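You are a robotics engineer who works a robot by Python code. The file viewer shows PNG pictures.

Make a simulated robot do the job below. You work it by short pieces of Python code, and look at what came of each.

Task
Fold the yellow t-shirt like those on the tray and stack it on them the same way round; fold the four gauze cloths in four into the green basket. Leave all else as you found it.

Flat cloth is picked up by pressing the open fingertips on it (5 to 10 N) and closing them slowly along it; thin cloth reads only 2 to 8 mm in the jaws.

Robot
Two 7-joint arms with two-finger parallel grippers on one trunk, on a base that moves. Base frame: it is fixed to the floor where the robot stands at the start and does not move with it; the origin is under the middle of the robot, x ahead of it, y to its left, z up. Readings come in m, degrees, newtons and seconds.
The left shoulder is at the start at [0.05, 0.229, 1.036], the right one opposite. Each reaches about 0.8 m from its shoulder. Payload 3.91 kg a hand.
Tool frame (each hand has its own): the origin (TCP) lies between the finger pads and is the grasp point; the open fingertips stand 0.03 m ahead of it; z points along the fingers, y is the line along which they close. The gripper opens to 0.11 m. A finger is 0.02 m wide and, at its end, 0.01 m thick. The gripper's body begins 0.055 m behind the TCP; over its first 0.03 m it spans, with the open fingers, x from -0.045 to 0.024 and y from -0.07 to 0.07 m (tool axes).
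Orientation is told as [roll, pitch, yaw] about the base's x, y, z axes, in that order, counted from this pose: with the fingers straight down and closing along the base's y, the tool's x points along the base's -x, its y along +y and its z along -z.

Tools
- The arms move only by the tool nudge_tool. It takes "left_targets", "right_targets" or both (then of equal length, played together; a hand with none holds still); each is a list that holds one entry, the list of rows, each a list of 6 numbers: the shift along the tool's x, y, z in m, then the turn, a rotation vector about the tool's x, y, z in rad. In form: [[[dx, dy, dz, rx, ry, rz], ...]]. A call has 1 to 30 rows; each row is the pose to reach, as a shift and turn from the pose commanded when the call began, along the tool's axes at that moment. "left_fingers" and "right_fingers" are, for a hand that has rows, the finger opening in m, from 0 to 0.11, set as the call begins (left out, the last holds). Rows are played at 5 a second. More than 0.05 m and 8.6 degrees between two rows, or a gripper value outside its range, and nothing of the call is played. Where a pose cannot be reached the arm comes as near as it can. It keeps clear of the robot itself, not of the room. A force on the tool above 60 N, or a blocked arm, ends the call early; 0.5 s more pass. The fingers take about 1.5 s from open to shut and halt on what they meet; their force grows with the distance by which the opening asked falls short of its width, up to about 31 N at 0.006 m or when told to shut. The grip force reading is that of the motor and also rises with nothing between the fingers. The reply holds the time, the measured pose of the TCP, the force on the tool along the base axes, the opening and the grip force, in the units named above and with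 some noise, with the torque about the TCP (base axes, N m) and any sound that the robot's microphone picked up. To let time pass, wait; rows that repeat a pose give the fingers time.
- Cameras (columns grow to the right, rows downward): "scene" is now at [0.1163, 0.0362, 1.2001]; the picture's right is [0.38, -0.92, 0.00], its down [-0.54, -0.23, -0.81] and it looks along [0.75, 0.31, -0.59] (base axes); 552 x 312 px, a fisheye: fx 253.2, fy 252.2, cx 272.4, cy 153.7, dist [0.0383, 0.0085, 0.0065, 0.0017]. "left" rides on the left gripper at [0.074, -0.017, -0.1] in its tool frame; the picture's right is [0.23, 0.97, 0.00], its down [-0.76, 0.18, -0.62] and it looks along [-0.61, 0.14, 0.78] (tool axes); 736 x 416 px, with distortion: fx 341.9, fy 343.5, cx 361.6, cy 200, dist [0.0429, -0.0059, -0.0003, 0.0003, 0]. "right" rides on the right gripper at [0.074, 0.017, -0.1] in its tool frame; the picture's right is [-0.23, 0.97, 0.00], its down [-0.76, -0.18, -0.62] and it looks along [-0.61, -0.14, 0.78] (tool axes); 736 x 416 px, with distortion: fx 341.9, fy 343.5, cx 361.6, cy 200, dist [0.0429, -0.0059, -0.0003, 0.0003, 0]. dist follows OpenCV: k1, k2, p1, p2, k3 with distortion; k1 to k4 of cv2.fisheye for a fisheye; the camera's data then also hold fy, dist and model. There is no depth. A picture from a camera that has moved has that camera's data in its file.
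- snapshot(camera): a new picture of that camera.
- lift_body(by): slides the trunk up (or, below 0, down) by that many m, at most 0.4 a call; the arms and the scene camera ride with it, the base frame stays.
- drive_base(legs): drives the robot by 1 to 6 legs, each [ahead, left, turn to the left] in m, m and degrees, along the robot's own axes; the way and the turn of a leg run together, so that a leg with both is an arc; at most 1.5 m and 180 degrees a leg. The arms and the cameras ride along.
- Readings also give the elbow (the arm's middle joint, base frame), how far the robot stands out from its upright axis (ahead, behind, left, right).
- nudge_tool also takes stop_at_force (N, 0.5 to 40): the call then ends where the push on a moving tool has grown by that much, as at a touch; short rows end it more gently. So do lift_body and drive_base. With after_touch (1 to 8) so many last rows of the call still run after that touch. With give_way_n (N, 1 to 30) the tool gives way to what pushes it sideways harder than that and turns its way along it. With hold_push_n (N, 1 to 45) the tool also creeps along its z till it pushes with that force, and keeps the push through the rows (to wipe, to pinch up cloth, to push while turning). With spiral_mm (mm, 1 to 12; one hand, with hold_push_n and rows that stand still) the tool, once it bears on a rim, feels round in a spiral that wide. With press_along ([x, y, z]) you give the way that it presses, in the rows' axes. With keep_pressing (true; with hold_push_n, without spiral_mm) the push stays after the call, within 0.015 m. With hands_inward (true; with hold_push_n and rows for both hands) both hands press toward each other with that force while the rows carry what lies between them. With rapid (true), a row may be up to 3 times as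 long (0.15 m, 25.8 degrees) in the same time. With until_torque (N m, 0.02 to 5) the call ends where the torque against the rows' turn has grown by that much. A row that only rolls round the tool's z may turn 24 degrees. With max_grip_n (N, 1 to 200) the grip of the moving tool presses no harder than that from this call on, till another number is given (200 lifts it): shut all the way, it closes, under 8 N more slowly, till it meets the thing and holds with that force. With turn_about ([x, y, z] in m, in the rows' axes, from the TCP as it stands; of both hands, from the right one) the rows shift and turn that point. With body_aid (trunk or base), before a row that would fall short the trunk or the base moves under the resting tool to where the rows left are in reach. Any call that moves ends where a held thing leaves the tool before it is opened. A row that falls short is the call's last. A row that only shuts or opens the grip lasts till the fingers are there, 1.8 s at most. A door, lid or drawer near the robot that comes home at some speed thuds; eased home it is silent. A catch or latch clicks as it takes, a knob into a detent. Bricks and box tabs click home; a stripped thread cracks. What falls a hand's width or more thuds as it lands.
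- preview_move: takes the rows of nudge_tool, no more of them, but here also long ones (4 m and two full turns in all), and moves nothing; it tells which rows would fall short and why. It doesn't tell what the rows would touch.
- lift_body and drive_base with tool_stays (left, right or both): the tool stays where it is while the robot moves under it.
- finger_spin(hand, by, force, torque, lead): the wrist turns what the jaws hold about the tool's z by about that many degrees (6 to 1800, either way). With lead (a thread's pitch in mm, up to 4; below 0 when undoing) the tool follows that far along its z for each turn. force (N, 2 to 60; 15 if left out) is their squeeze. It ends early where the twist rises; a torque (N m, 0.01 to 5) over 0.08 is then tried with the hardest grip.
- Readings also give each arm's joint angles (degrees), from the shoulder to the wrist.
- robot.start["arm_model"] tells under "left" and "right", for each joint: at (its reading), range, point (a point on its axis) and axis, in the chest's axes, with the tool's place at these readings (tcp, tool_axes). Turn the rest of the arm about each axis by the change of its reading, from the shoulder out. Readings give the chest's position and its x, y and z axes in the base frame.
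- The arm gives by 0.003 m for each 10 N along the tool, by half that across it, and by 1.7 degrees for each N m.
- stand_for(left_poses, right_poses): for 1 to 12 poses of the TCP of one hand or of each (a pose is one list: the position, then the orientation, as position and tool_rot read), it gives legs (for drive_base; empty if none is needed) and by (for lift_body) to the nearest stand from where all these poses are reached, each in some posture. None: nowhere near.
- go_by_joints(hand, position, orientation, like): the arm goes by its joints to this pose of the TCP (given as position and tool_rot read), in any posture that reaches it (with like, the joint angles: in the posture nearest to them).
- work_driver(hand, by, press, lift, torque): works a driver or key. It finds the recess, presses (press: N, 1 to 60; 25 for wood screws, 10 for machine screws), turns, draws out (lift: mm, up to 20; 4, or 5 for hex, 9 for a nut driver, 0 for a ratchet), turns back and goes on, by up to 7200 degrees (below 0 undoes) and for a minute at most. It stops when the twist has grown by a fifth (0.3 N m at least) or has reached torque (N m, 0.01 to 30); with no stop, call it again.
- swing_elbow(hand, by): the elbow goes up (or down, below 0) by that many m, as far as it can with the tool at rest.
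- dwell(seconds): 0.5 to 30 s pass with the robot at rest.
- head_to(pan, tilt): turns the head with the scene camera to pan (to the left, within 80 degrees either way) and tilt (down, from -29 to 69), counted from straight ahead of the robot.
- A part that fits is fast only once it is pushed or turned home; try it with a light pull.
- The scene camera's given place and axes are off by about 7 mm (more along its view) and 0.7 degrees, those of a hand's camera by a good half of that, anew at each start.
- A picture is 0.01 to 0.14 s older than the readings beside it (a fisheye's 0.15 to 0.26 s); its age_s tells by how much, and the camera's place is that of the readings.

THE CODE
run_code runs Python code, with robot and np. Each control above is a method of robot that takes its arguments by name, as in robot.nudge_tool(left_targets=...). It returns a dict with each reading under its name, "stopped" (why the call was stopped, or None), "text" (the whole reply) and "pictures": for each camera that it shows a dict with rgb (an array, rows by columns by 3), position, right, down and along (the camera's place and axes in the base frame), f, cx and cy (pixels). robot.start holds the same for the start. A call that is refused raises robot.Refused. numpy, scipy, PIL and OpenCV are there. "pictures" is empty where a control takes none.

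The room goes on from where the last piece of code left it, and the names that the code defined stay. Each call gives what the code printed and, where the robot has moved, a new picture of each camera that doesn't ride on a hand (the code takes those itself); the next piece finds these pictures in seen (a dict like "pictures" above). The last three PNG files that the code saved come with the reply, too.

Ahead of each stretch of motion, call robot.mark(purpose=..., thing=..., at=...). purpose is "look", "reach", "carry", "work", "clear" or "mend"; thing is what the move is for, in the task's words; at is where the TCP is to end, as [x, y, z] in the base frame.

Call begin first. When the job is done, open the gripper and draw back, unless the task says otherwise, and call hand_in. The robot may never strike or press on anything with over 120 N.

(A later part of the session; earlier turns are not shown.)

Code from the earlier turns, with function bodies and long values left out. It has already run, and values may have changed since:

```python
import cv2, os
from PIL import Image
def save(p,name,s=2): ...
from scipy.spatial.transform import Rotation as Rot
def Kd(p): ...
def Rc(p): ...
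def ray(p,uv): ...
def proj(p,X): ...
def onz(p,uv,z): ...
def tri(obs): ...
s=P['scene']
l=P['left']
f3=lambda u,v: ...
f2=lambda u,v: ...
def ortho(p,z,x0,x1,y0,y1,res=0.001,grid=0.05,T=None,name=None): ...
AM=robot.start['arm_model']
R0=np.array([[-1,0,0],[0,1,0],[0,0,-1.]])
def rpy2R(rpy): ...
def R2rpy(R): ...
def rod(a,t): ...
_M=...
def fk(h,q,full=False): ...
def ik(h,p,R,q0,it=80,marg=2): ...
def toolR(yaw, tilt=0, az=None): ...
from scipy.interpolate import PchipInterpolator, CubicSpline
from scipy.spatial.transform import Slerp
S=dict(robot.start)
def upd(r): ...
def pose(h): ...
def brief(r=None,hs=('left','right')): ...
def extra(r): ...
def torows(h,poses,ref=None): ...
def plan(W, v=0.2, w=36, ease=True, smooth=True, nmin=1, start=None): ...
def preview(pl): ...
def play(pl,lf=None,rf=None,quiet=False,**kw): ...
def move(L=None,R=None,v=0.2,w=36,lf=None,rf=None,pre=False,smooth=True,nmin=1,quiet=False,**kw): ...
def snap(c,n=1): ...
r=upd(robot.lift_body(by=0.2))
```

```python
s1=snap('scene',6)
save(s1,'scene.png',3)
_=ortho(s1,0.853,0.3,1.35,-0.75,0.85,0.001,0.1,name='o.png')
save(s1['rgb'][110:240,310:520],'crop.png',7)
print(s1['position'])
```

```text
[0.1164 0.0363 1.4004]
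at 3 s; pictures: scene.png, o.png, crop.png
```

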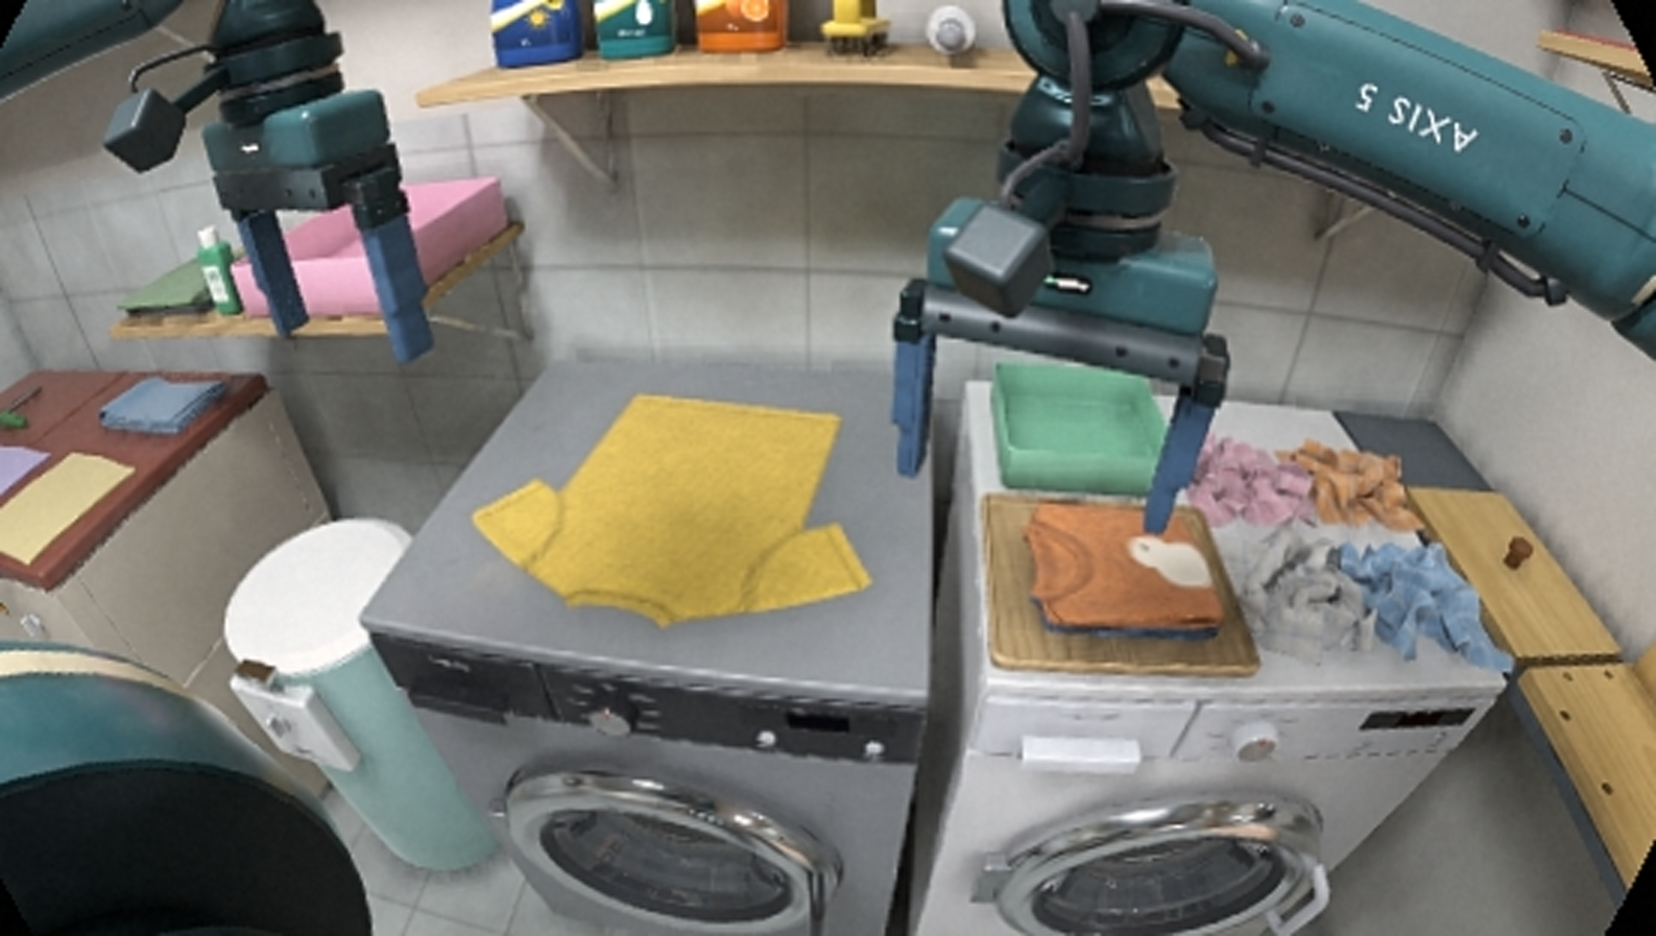

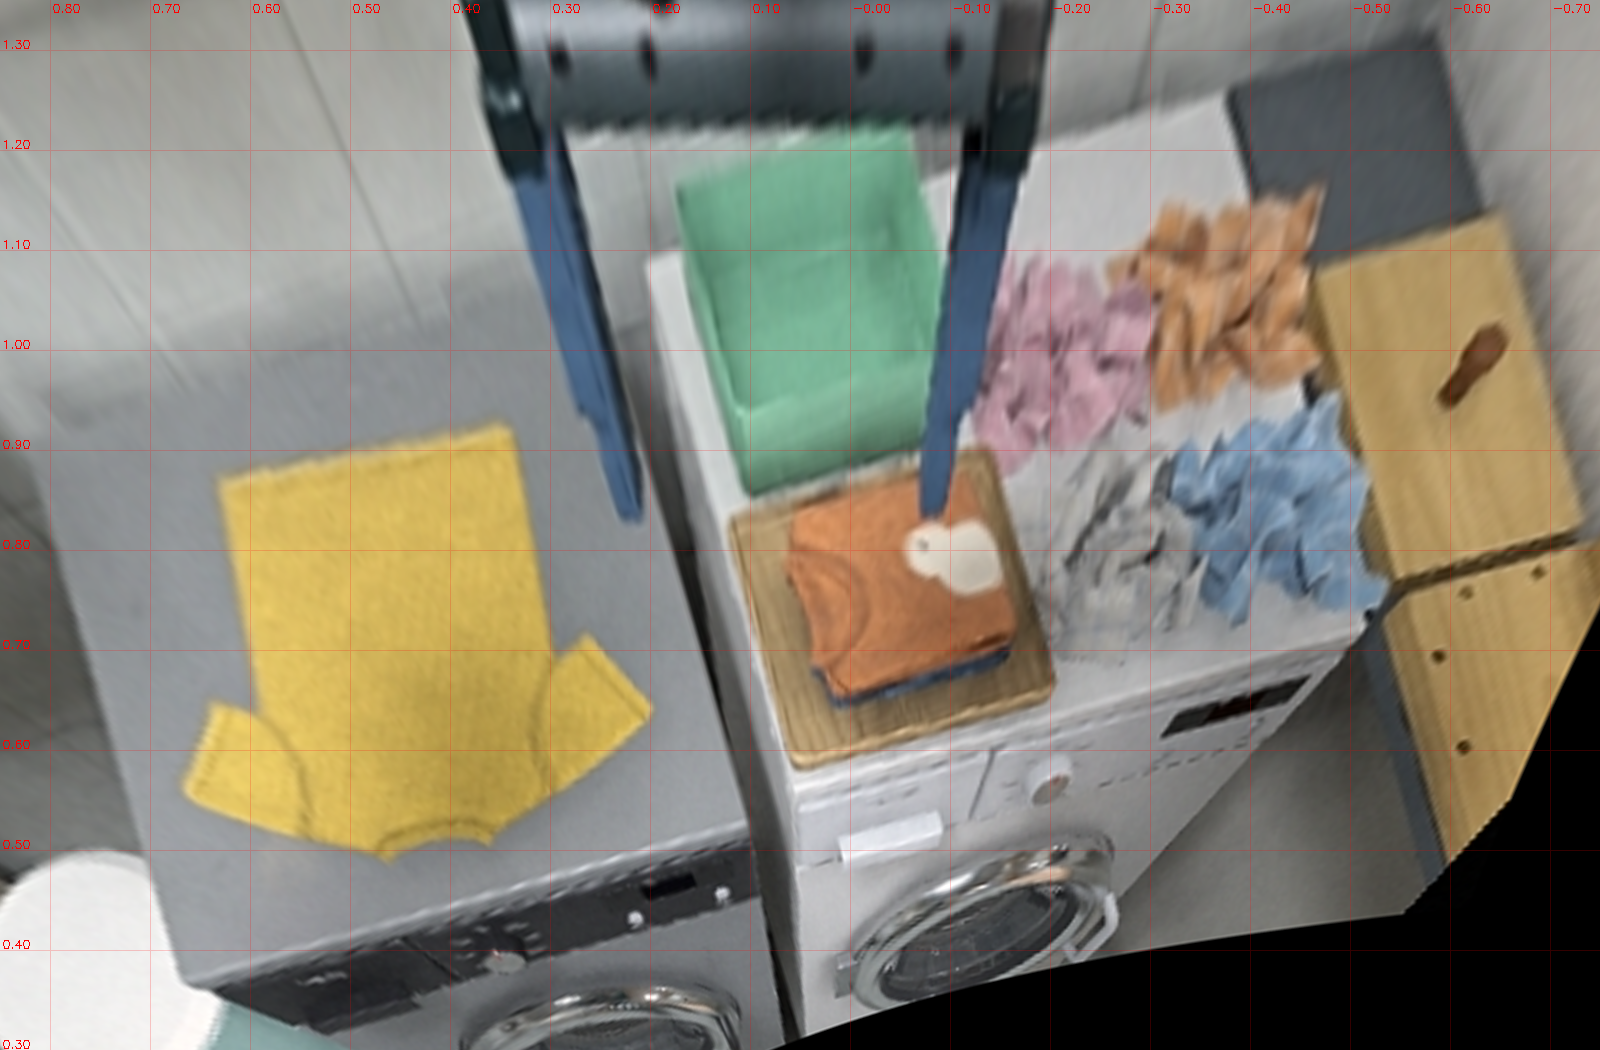

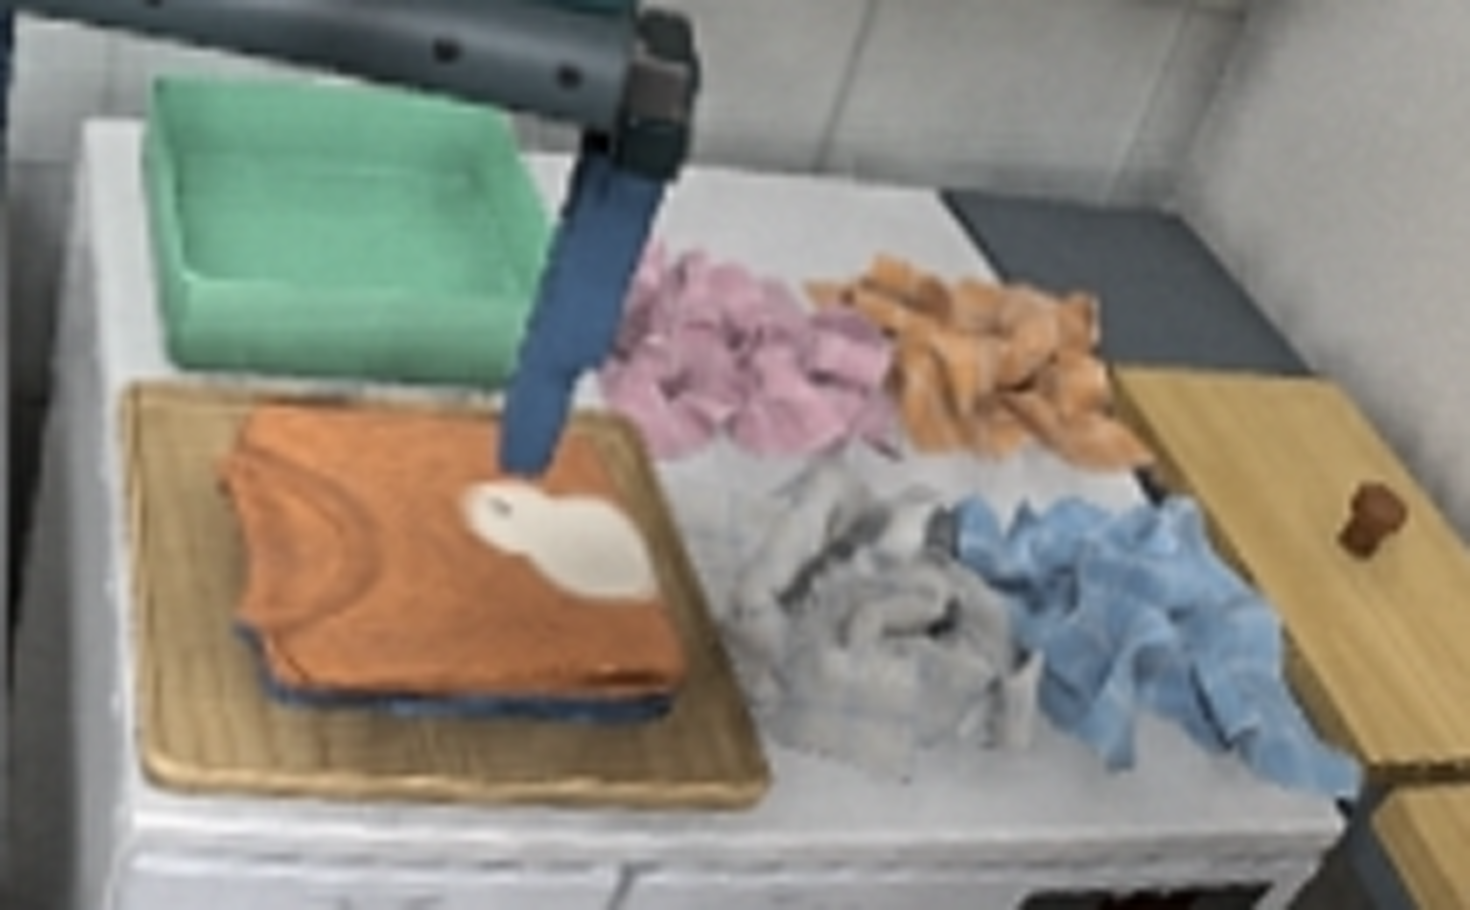

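```python
a=ortho(s1,0.895,0.52,0.9,-0.22,0.16,0.0005,0.05)
b=ortho(s,0.895,0.52,0.9,-0.22,0.16,0.0005,0.05)
Image.fromarray(np.hstack([a,b])).save('o.png')
_=ortho(s1,0.855,0.42,0.98,0.12,0.74,0.0005,0.05,name='o2.png')
print('hem L',tri([(s,f3(619,262)),(s1,f3(638,394))]))
print('hem R',tri([(s,f3(841,275)),(s1,f3(840,415))]))
print('sleeve R',tri([(s,f3(880,414)),(s1,f3(871,582))]))
print('sleeve L',tri([(s,f3(424,372)),(s1,f3(472,517))]))
print('white FR',tri([(s,f3(1607,545)),(s1,f3(1505,684))]))
print('white BR',tri([(s,f3(1372,295)),(s1,f3(1333,411))]))
print('shelf bracket low',tri([(s,f3(598,52)),(s1,f3(612,182))]))
print('knob',tri([(s,f3(1600,410)),(s1,f3(1520,547))]))
print('board corner',tri([(s,f3(1563,374)),(s1,f3(1502,491))]))
print('grey door top',tri([(s,f3(610,680)),(s1,f3(630,790))]))
print('grey door handle low',tri([(s,f3(815,790)),(s1,f3(812,875))]))
print('white drawer',tri([(s,f3(1068,626)),(s1,f3(1025,752))]))
for z in [1.25,1.3,1.35]: print(z,onz(s1,[f3(418,97),f3(800,72),f3(1150,95)],z))
f7=lambda u,v:((u+.5)/7-.5+310,(v+.5)/7-.5+110)
print('basket foot',onz(s1,[f7(175,368),f7(510,388)],0.853))
for z in [0.91,0.92,0.93]: print(z,onz(s1,[f7(178,275),f7(155,78),f7(497,100),f7(520,296)],z))
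```

```text
hem L (array([0.86  , 0.6233, 0.8599]), [0.0006, 0.0006])
hem R (array([0.9176, 0.3395, 0.8587]), [0.0009, 0.0009])
sleeve R (array([0.6386, 0.1966, 0.8573]), [0.0004, 0.0004])
sleeve L (array([0.5585, 0.6707, 0.8467]), [0.0008, 0.0008])
white FR (array([ 0.7256, -0.516 ,  0.8496]), [0.0007, 0.0007])
white BR (array([ 1.2456, -0.3704,  0.8602]), [0.0023, 0.0023])
shelf bracket low (array([1.0381, 0.7612, 1.1115]), [0.0008, 0.0008])
knob (array([ 0.9105, -0.565 ,  0.9082]), [0.0002, 0.0002])
board corner (array([ 1.1173, -0.6369,  0.8665]), [0.0, 0.0])
grey door top (array([0.4303, 0.386 , 0.6405]), [0.0087, 0.0087])
grey door handle low (array([0.4433, 0.1778, 0.5699]), [0.002, 0.002])
white drawer (array([ 0.5903, -0.0003,  0.7184]), [0.0004, 0.0004])
1.25 [[1.0921 1.2453 1.25  ]
 [1.2954 0.5593 1.25  ]
 [1.4833 0.0091 1.25  ]]
1.3 [[0.7677 0.8434 1.3   ]
 [0.9035 0.3854 1.3   ]
 [1.0289 0.0181 1.3   ]]
1.35 [[0.4434 0.4415 1.35  ]
 [0.5115 0.2116 1.35  ]
 [0.5745 0.0272 1.35  ]]
basket foot [[ 0.8527  0.1014  0.853 ]
 [ 0.9044 -0.0726  0.853 ]]
0.91 [[ 0.8518  0.1081  0.91  ]
 [ 1.0524  0.1601  0.91  ]
 [ 1.1189 -0.0435  0.91  ]
 [ 0.9042 -0.0633  0.91  ]]
0.92 [[ 0.8368  0.1066  0.92  ]
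 [ 1.0333  0.1576  0.92  ]
 [ 1.0985 -0.0419  0.92  ]
 [ 0.8882 -0.0613  0.92  ]]
0.93 [[ 0.8218  0.1051  0.93  ]
 [ 1.0143  0.1551  0.93  ]
 [ 1.078  -0.0403  0.93  ]
 [ 0.8721 -0.0592  0.93  ]]
at 3 s; pictures: o.png, o2.png
```

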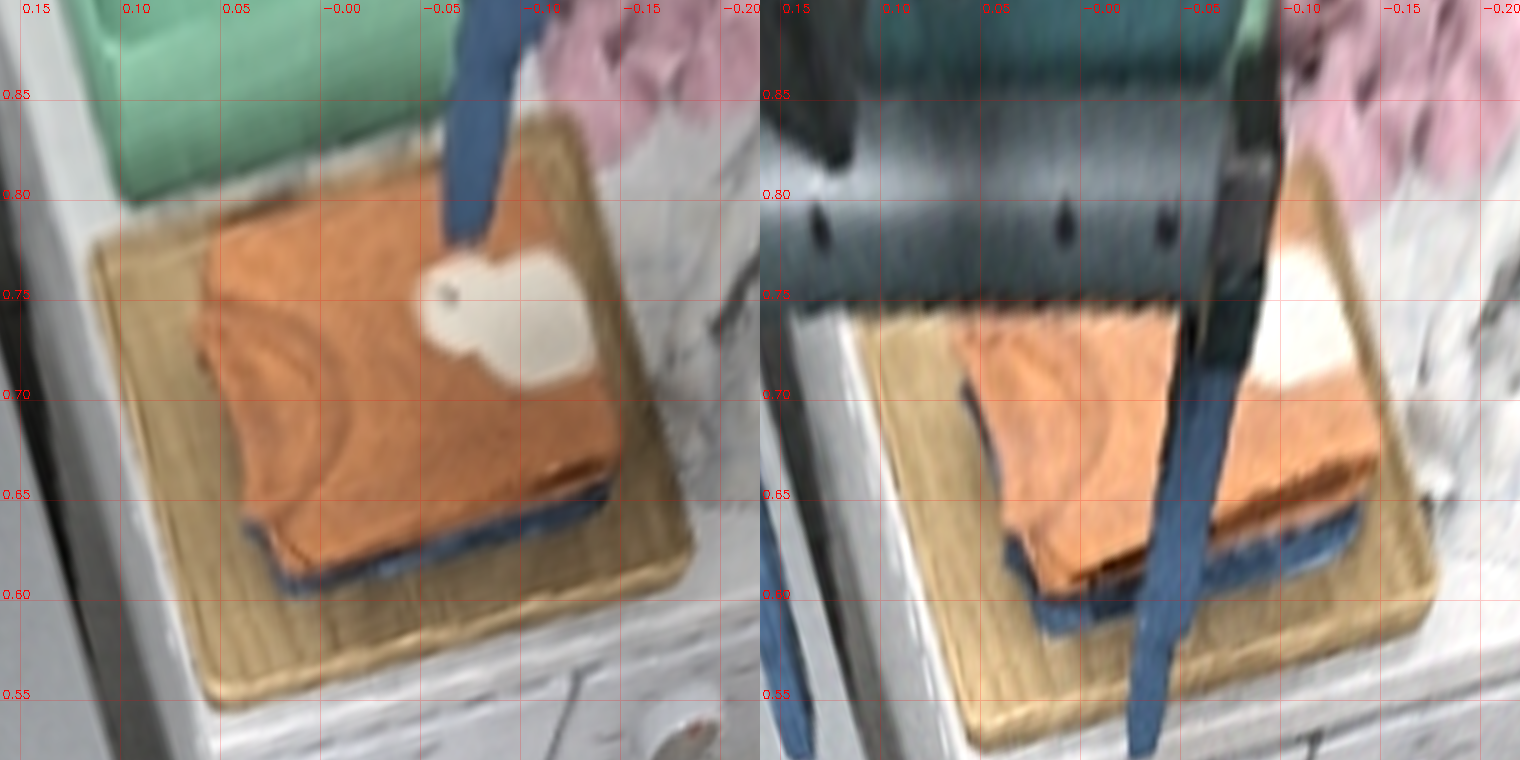

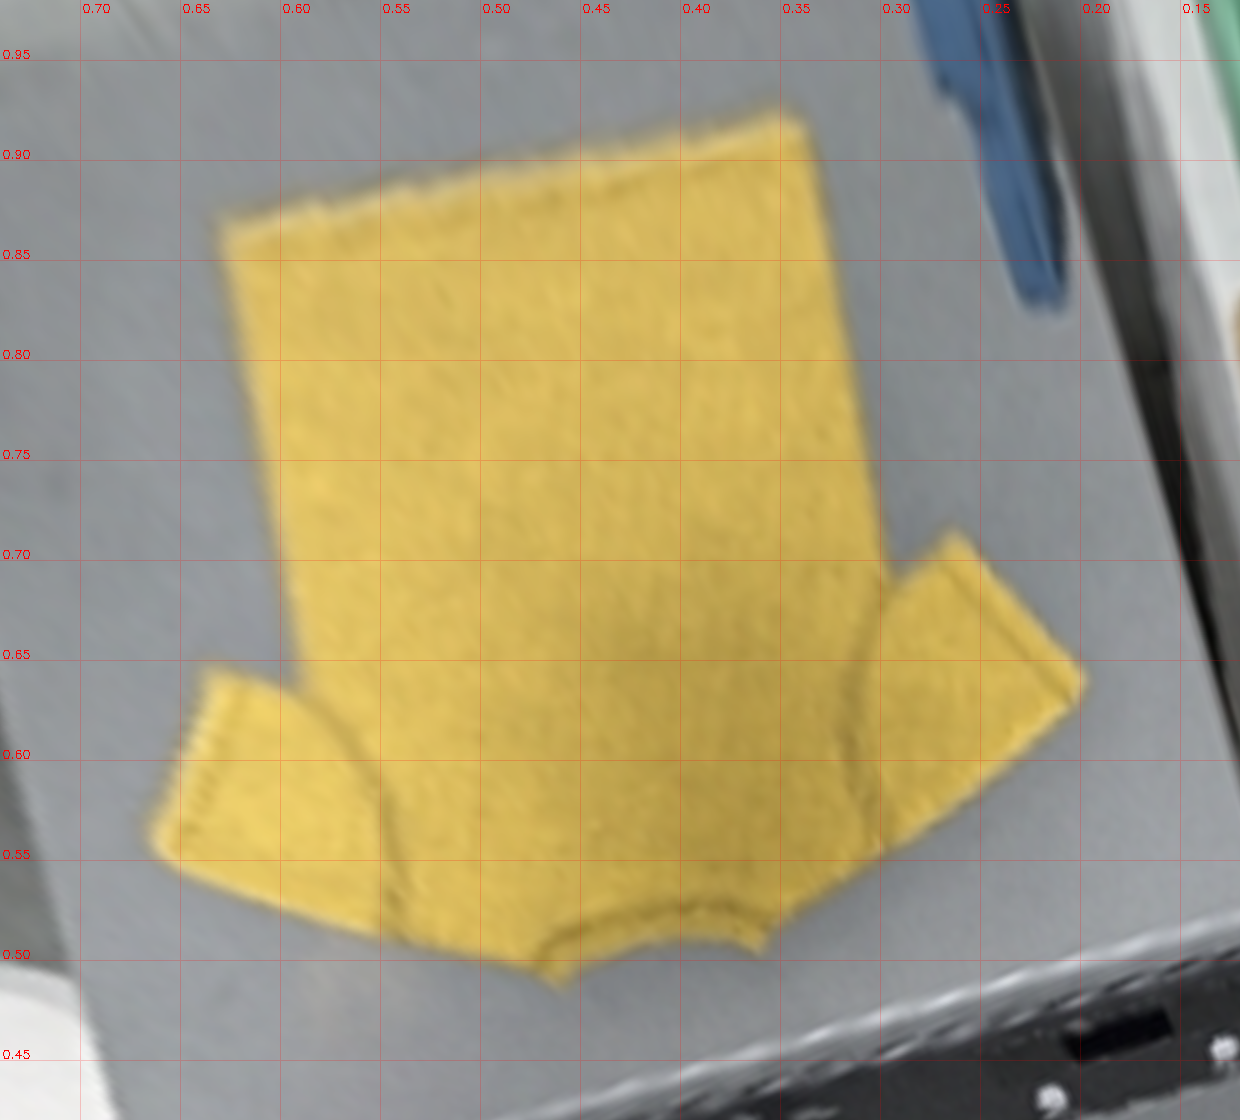

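```python
import time
robot.mark(purpose='look',thing='room between base and machines',at=list(S['right_position']))
r=upd(robot.head_to(pan=22.6,tilt=56));extra(r)
s2=snap('scene',4);save(s2,'scene.png',3);print(s2['position'],S['stands out'])
```

```text
[0.0991 0.0291 1.3703] [0.46, 0.3, 0.56, 0.3]
at 4 s; pictures: scene, scene.png
```

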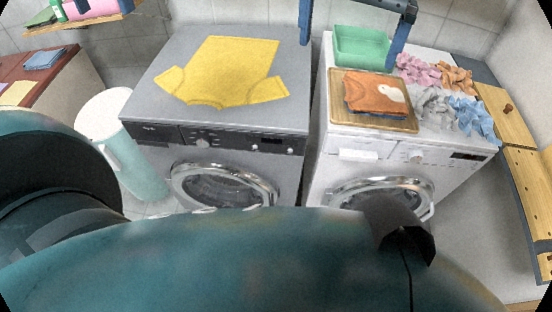

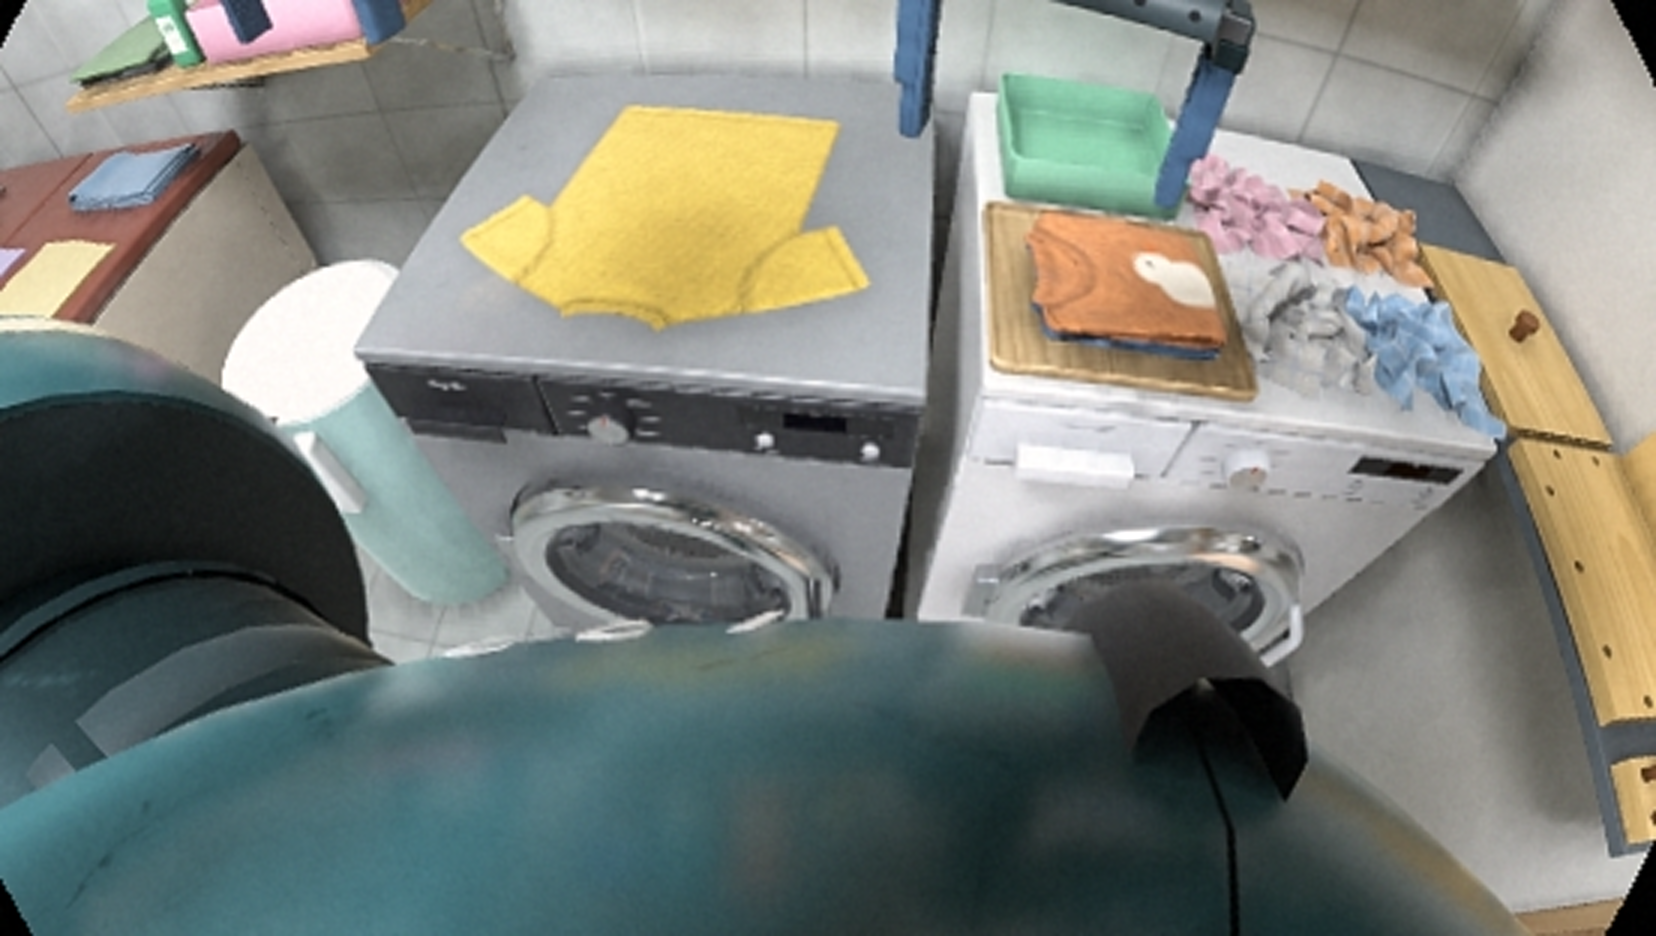

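```python
PSI=14.8
cP,sP=np.cos(np.radians(PSI)),np.sin(np.radians(PSI))
def W2B(p):
    p=np.array(p,float);q=p.copy();q[...,0]=cP*p[...,0]-sP*p[...,1];q[...,1]=sP*p[...,0]+cP*p[...,1];return q
def B2W(p):
    p=np.array(p,float);q=p.copy();q[...,0]=cP*p[...,0]+sP*p[...,1];q[...,1]=-sP*p[...,0]+cP*p[...,1];return q
def legs_end(legs):
    x,y,h=S['robot x, y, heading']
    for a,l,t in legs:
        c,s_=np.cos(np.radians(h)),np.sin(np.radians(h));x+=c*a-s_*l;y+=s_*a+c*l;h+=t
    return x,y,h
for b in [0.4,0.2,0.0,-0.2,-0.45]:
  for a in [0.92,0.98,1.02]:
    for h in ['left','right']:
        pos=W2B([a,b,0.9])
        r=robot.stand_for(**{h+'_poses':[list(map(float,pos))+list(map(float,R2rpy(toolR(15,0))))]})
        if r['legs'] is None: print(b,a,h,None);continue
        x,y,hd=legs_end(r['legs']);print(b,a,h,B2W([x,y]).round(3),round(hd-PSI),r['by'],r['legs'])
```

```text
0.4 0.92 left [0.172 0.342] -75 -0.1 [[0.075, 0.375, 0.0], [0.0, 0.0, -60.0]]
0.4 0.92 right [0.172 0.342] 75 -0.1 [[0.075, 0.375, 0.0], [0.0, 0.0, 90.0]]
0.4 0.98 left None
0.4 0.98 right None
0.4 1.02 left None
0.4 1.02 right None
0.2 0.92 left [0.152 0.269] -75 -0.1 [[0.075, 0.3, 0.0], [0.0, 0.0, -60.0]]
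0.2 0.92 right [0.152 0.269] 75 -0.1 [[0.075, 0.3, 0.0], [0.0, 0.0, 90.0]]
0.2 0.98 left None
0.2 0.98 right None
0.2 1.02 left None
0.2 1.02 right None
0.0 0.92 left [ 0.178 -0.204] -45 -0.1 [[0.225, -0.15, 0.0], [0.0, 0.0, -30.0]]
0.0 0.92 right [ 0.178 -0.204] 75 -0.1 [[0.225, -0.15, 0.0], [0.0, 0.0, 90.0]]
0.0 0.98 left None
0.0 0.98 right None
0.0 1.02 left None
0.0 1.02 right None
-0.2 0.92 left [ 0.178 -0.204] -75 -0.1 [[0.225, -0.15, 0.0], [0.0, 0.0, -60.0]]
-0.2 0.92 right [ 0.178 -0.204] 75 -0.1 [[0.225, -0.15, 0.0], [0.0, 0.0, 90.0]]
-0.2 0.98 left [ 0.178 -0.204] -75 -0.1 [[0.225, -0.15, 0.0], [0.0, 0.0, -60.0]]
-0.2 0.98 right [ 0.178 -0.204] 75 -0.1 [[0.225, -0.15, 0.0], [0.0, 0.0, 90.0]]
-0.2 1.02 left None
-0.2 1.02 right None
-0.45 0.92 left [ 0.191 -0.441] -75 -0.1 [[0.3, -0.375, 0.0], [0.0, 0.0, -60.0]]
-0.45 0.92 right [ 0.191 -0.441] 75 -0.1 [[0.3, -0.375, 0.0], [0.0, 0.0, 90.0]]
-0.45 0.98 left [ 0.191 -0.441] -75 -0.1 [[0.3, -0.375, 0.0], [0.0, 0.0, -60.0]]
-0.45 0.98 right [ 0.191 -0.441] 75 -0.1 [[0.3, -0.375, 0.0], [0.0, 0.0, 90.0]]
-0.45 1.02 left None
-0.45 1.02 right None
at 4 s; pictures: scene
```

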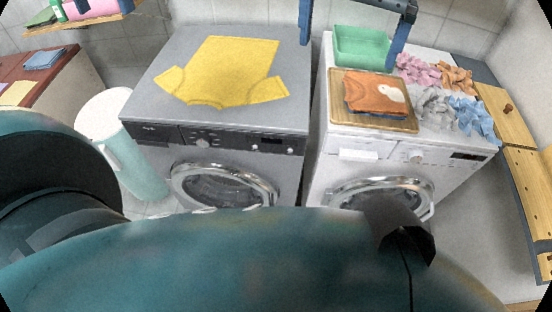

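```python
robot.mark(purpose='reach',thing='yellow t-shirt, left sleeve',at=[0.27,0.52,1.14])
move(L=[([0.27,0.52,1.14],toolR(-79))],pre=True)
move(L=[([0.27,0.52,1.14],toolR(-79))],lf=0.04)
l2=snap('left',3);save(l2,'left.png',2)
```

```text
preview 12 rows: every row is in reach
  > left joints allow a turn about the tool's z of: [90.0, -270.0]
  left [0.2703, 0.5197, 1.1407] [0.0, 0.0, -79.0] F [-0.1, 0.0, 0.1] gap 0.04 0.1 q [47.4, 115.8, -44.4, 111.4, 108.1, -89.1, -76.5]
  t 7.1 base [0.0009, 0.0001, -0.5] chest [-0.0, -0.0, 1.2354]
at 7 s; pictures: scene, left.png
```

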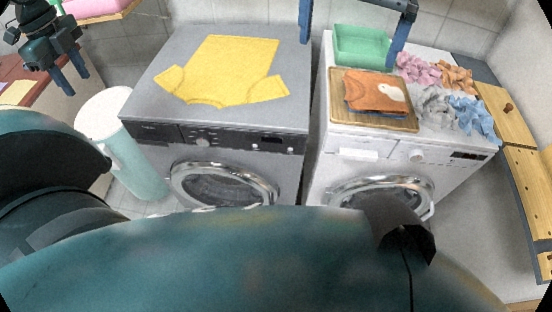

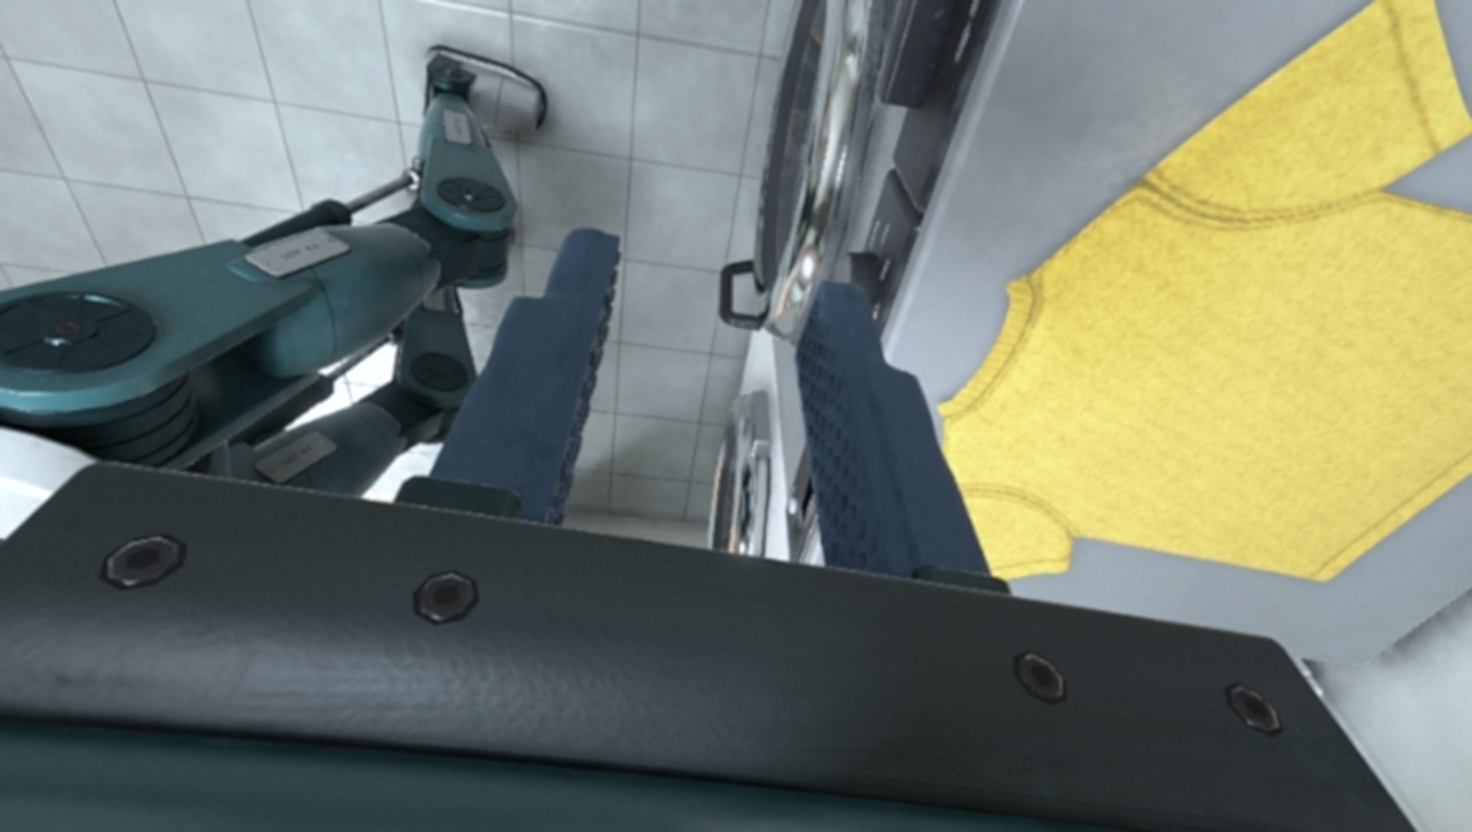

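```python
print('foot',onz(l2,[f2(430,50),f2(500,58),f2(546,90),f2(540,126)],0.02))
for z in [0.35,0.45,0.55]: print('knee',z,onz(l2,[f2(470,195),f2(517,205),f2(508,270),f2(437,372)],z))
for z in [0.9,1.0]: print('hip',z,onz(l2,[f2(68,328)],z))
print('handle',B2W(onz(l2,[f2(720,268),f2(720,320)],0.5)))
for z in [0.4,0.5,0.6]:print('handle',z,B2W(onz(l2,[f2(720,268),f2(720,320),f2(757,250)],z)))
print('handle tri',B2W(tri([(l2,f2(722,318)),(s,f3(815,795))])[0]),B2W(tri([(l2,f2(722,268)),(s,f3(815,883))])[0]))
print('hemR',tri([(l2,f2(1326,581)),(s,f3(841,275)),(s1,f3(840,415))]))
print('collar',tri([(l2,f2(938,406)),(s,f3(628,460)),(s1,f3(665,628)),(l,f2(574,372))]))
print('collar',tri([(l2,f2(1009,283)),(s,f3(522,443)),(s1,f3(568,607)),(l,f2(750,379))]))
def orthoW(p,z,a0,a1,b0,b1,res=0.001,grid=0.05,name=None): return ortho(p,z,a0,a1,b0,b1,res,grid,T=W2B,name=name)
a=orthoW(l2,0.853,0.48,1.1,-0.05,0.6,0.0008);b=orthoW(s2,0.853,0.48,1.1,-0.05,0.6,0.0008)
Image.fromarray(np.hstack([a,b])).save('o.png')
```

```text
foot [[-0.0849  0.1599  0.02  ]
 [ 0.0188  0.1952  0.02  ]
 [ 0.0982  0.179   0.02  ]
 [ 0.1033  0.1186  0.02  ]]
knee 0.35 [[ 0.0774  0.1202  0.35  ]
 [ 0.1373  0.1324  0.35  ]
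 [ 0.148   0.0311  0.35  ]
 [ 0.0861 -0.1951  0.35  ]]
knee 0.45 [[ 0.0956  0.1728  0.45  ]
 [ 0.1488  0.1836  0.45  ]
 [ 0.1582  0.0937  0.45  ]
 [ 0.1033 -0.107   0.45  ]]
knee 0.55 [[ 0.1137  0.2254  0.55  ]
 [ 0.1602  0.2349  0.55  ]
 [ 0.1685  0.1564  0.55  ]
 [ 0.1205 -0.019   0.55  ]]
hip 0.9 [[-0.0132  0.2359  0.9   ]]
hip 1.0 [[0.0609 0.3395 1.    ]]
handle [[0.4399 0.1233 0.5   ]
 [0.4513 0.0517 0.5   ]]
handle 0.4 [[ 0.4478  0.0713  0.4   ]
 [ 0.4608 -0.0099  0.4   ]
 [ 0.4924  0.1054  0.4   ]]
handle 0.5 [[0.4399 0.1233 0.5   ]
 [0.4513 0.0517 0.5   ]
 [0.4792 0.1533 0.5   ]]
handle 0.6 [[0.432  0.1753 0.6   ]
 [0.4419 0.1133 0.6   ]
 [0.466  0.2013 0.6   ]]
handle tri [0.4647 0.0672 0.5432] [0.4563 0.0576 0.3784]
hemR (array([0.9224, 0.3411, 0.8573]), [0.0021, 0.0012, 0.0017])
collar (array([0.5095, 0.3616, 0.851 ]), [0.0027, 0.0041, 0.0025, 0.0051])
collar (array([0.4911, 0.4637, 0.852 ]), [0.0026, 0.0017, 0.0029, 0.0054])
at 7 s; pictures: o.png
```

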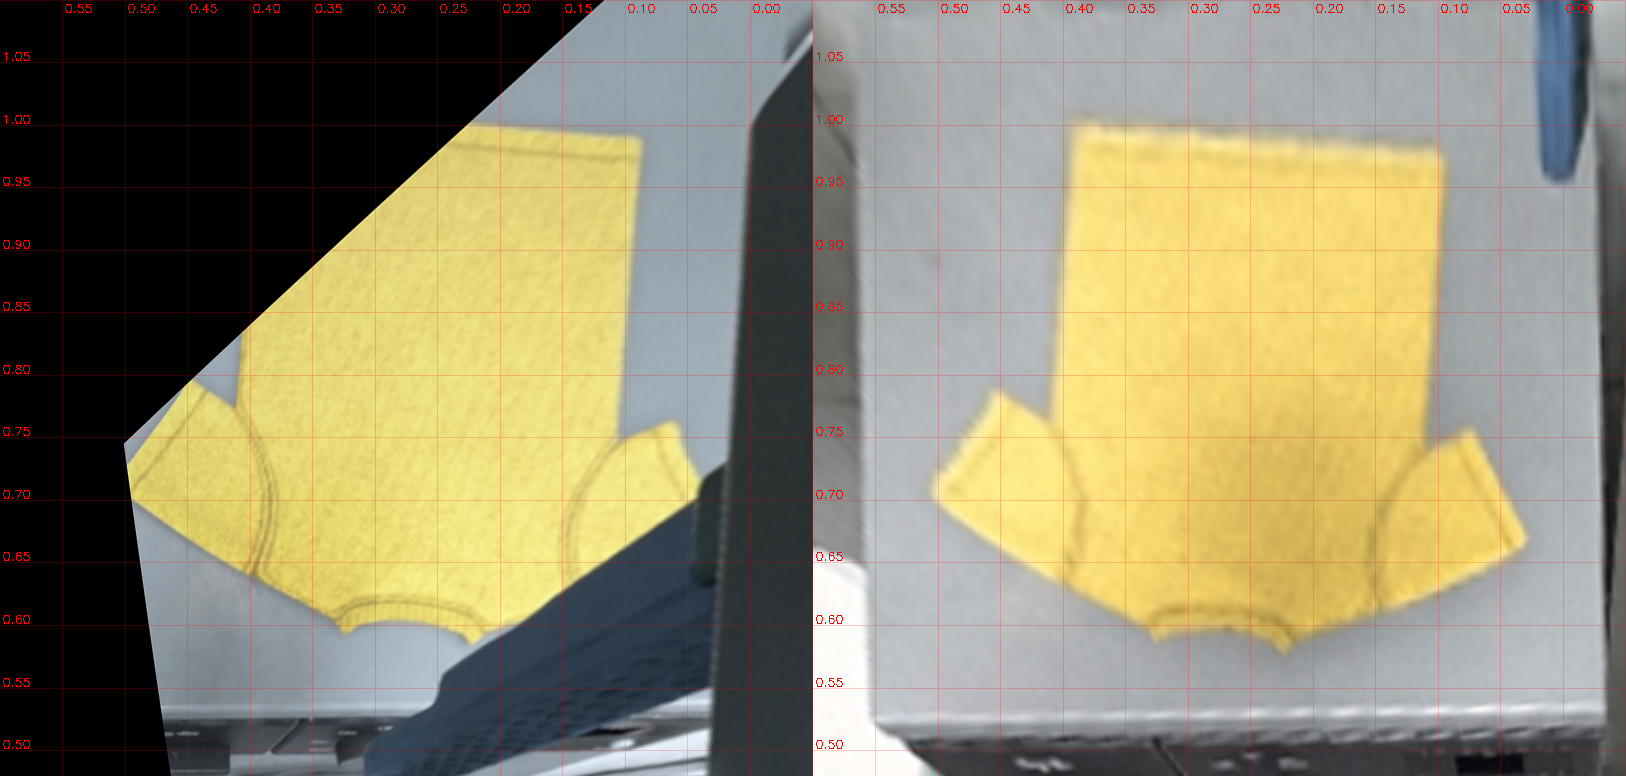

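```python
def baseW():
    x,y,h=S['robot x, y, heading'];w=B2W([x,y]);return w[0],w[1],h-PSI
def leg_to(a,b,hd,frm=None):
    x,y,h=frm or S['robot x, y, heading'];t=W2B([a,b]);d=t-np.array([x,y]);th=np.radians(hd+PSI-h)
    m=np.radians(h)+th/2;c,s_=np.cos(m),np.sin(m);k=np.sinc(th/2/np.pi)
    return [float((c*d[0]+s_*d[1])/k),float((-s_*d[0]+c*d[1])/k),float(np.degrees(th))]
def drive(a,b,hd,**kw):
    lg=leg_to(a,b,hd);t0=S['t'];r=upd(robot.drive_base(legs=[lg],**kw));extra(r);brief(r)
    print('  leg',np.round(lg,3),'took',round(S['t']-t0,1),'baseW',np.round(baseW(),3),S['stands out']);return r
def head(pan,tilt):
    r=upd(robot.head_to(pan=pan,tilt=tilt));return r
def TR(yaw,tilt=0,az=None): return toolR(yaw+PSI,tilt,None if az is None else az+PSI)   # in machine frame
def poseW(h):
    p,R=pose(h);return B2W(p)
print(S['stands out'])
robot.mark(purpose='reach',thing='yellow t-shirt, left sleeve',at=[0.598,0.568,1.14])
drive(0.16,0.22,-45)
head(45,46)
s3=snap('scene',4);save(s3,'scene.png',2)
l3=snap('left',3);save(l3,'left.png',2)
a=orthoW(l3,0.853,0.48,1.1,-0.05,0.6,0.0008);b=orthoW(s3,0.853,0.48,1.1,-0.05,0.6,0.0008)
Image.fromarray(np.hstack([a,b])).save('o.png')
```

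```text
[0.46, 0.3, 0.61, 0.3]
  left [0.5894, 0.5699, 1.1408] [0.0, 0.0, -108.9] F [-0.1, 0.2, -0.1] gap 0.04 0.1 q [47.4, 115.9, -44.4, 111.5, 108.1, -89.2, -76.4]
  right [0.4769, 0.0897, 1.208] [0.0, 0.1, -29.4] F [-0.1, 0.0, 0.4] gap 0.1099 0.0 q [111.1, 5.8, -86.2, 82.9, -69.6, 98.2, -101.3]
  t 10.4 base [0.0929, 0.2525, -30.1] chest [0.0959, 0.255, 1.2356]
  leg [  0.027   0.273 -29.7  ] took 3.3 baseW [  0.154   0.22  -44.9  ] [0.46, 0.3, 0.61, 0.3]
at 12 s; pictures: scene, scene.png, left.png, o.png
```

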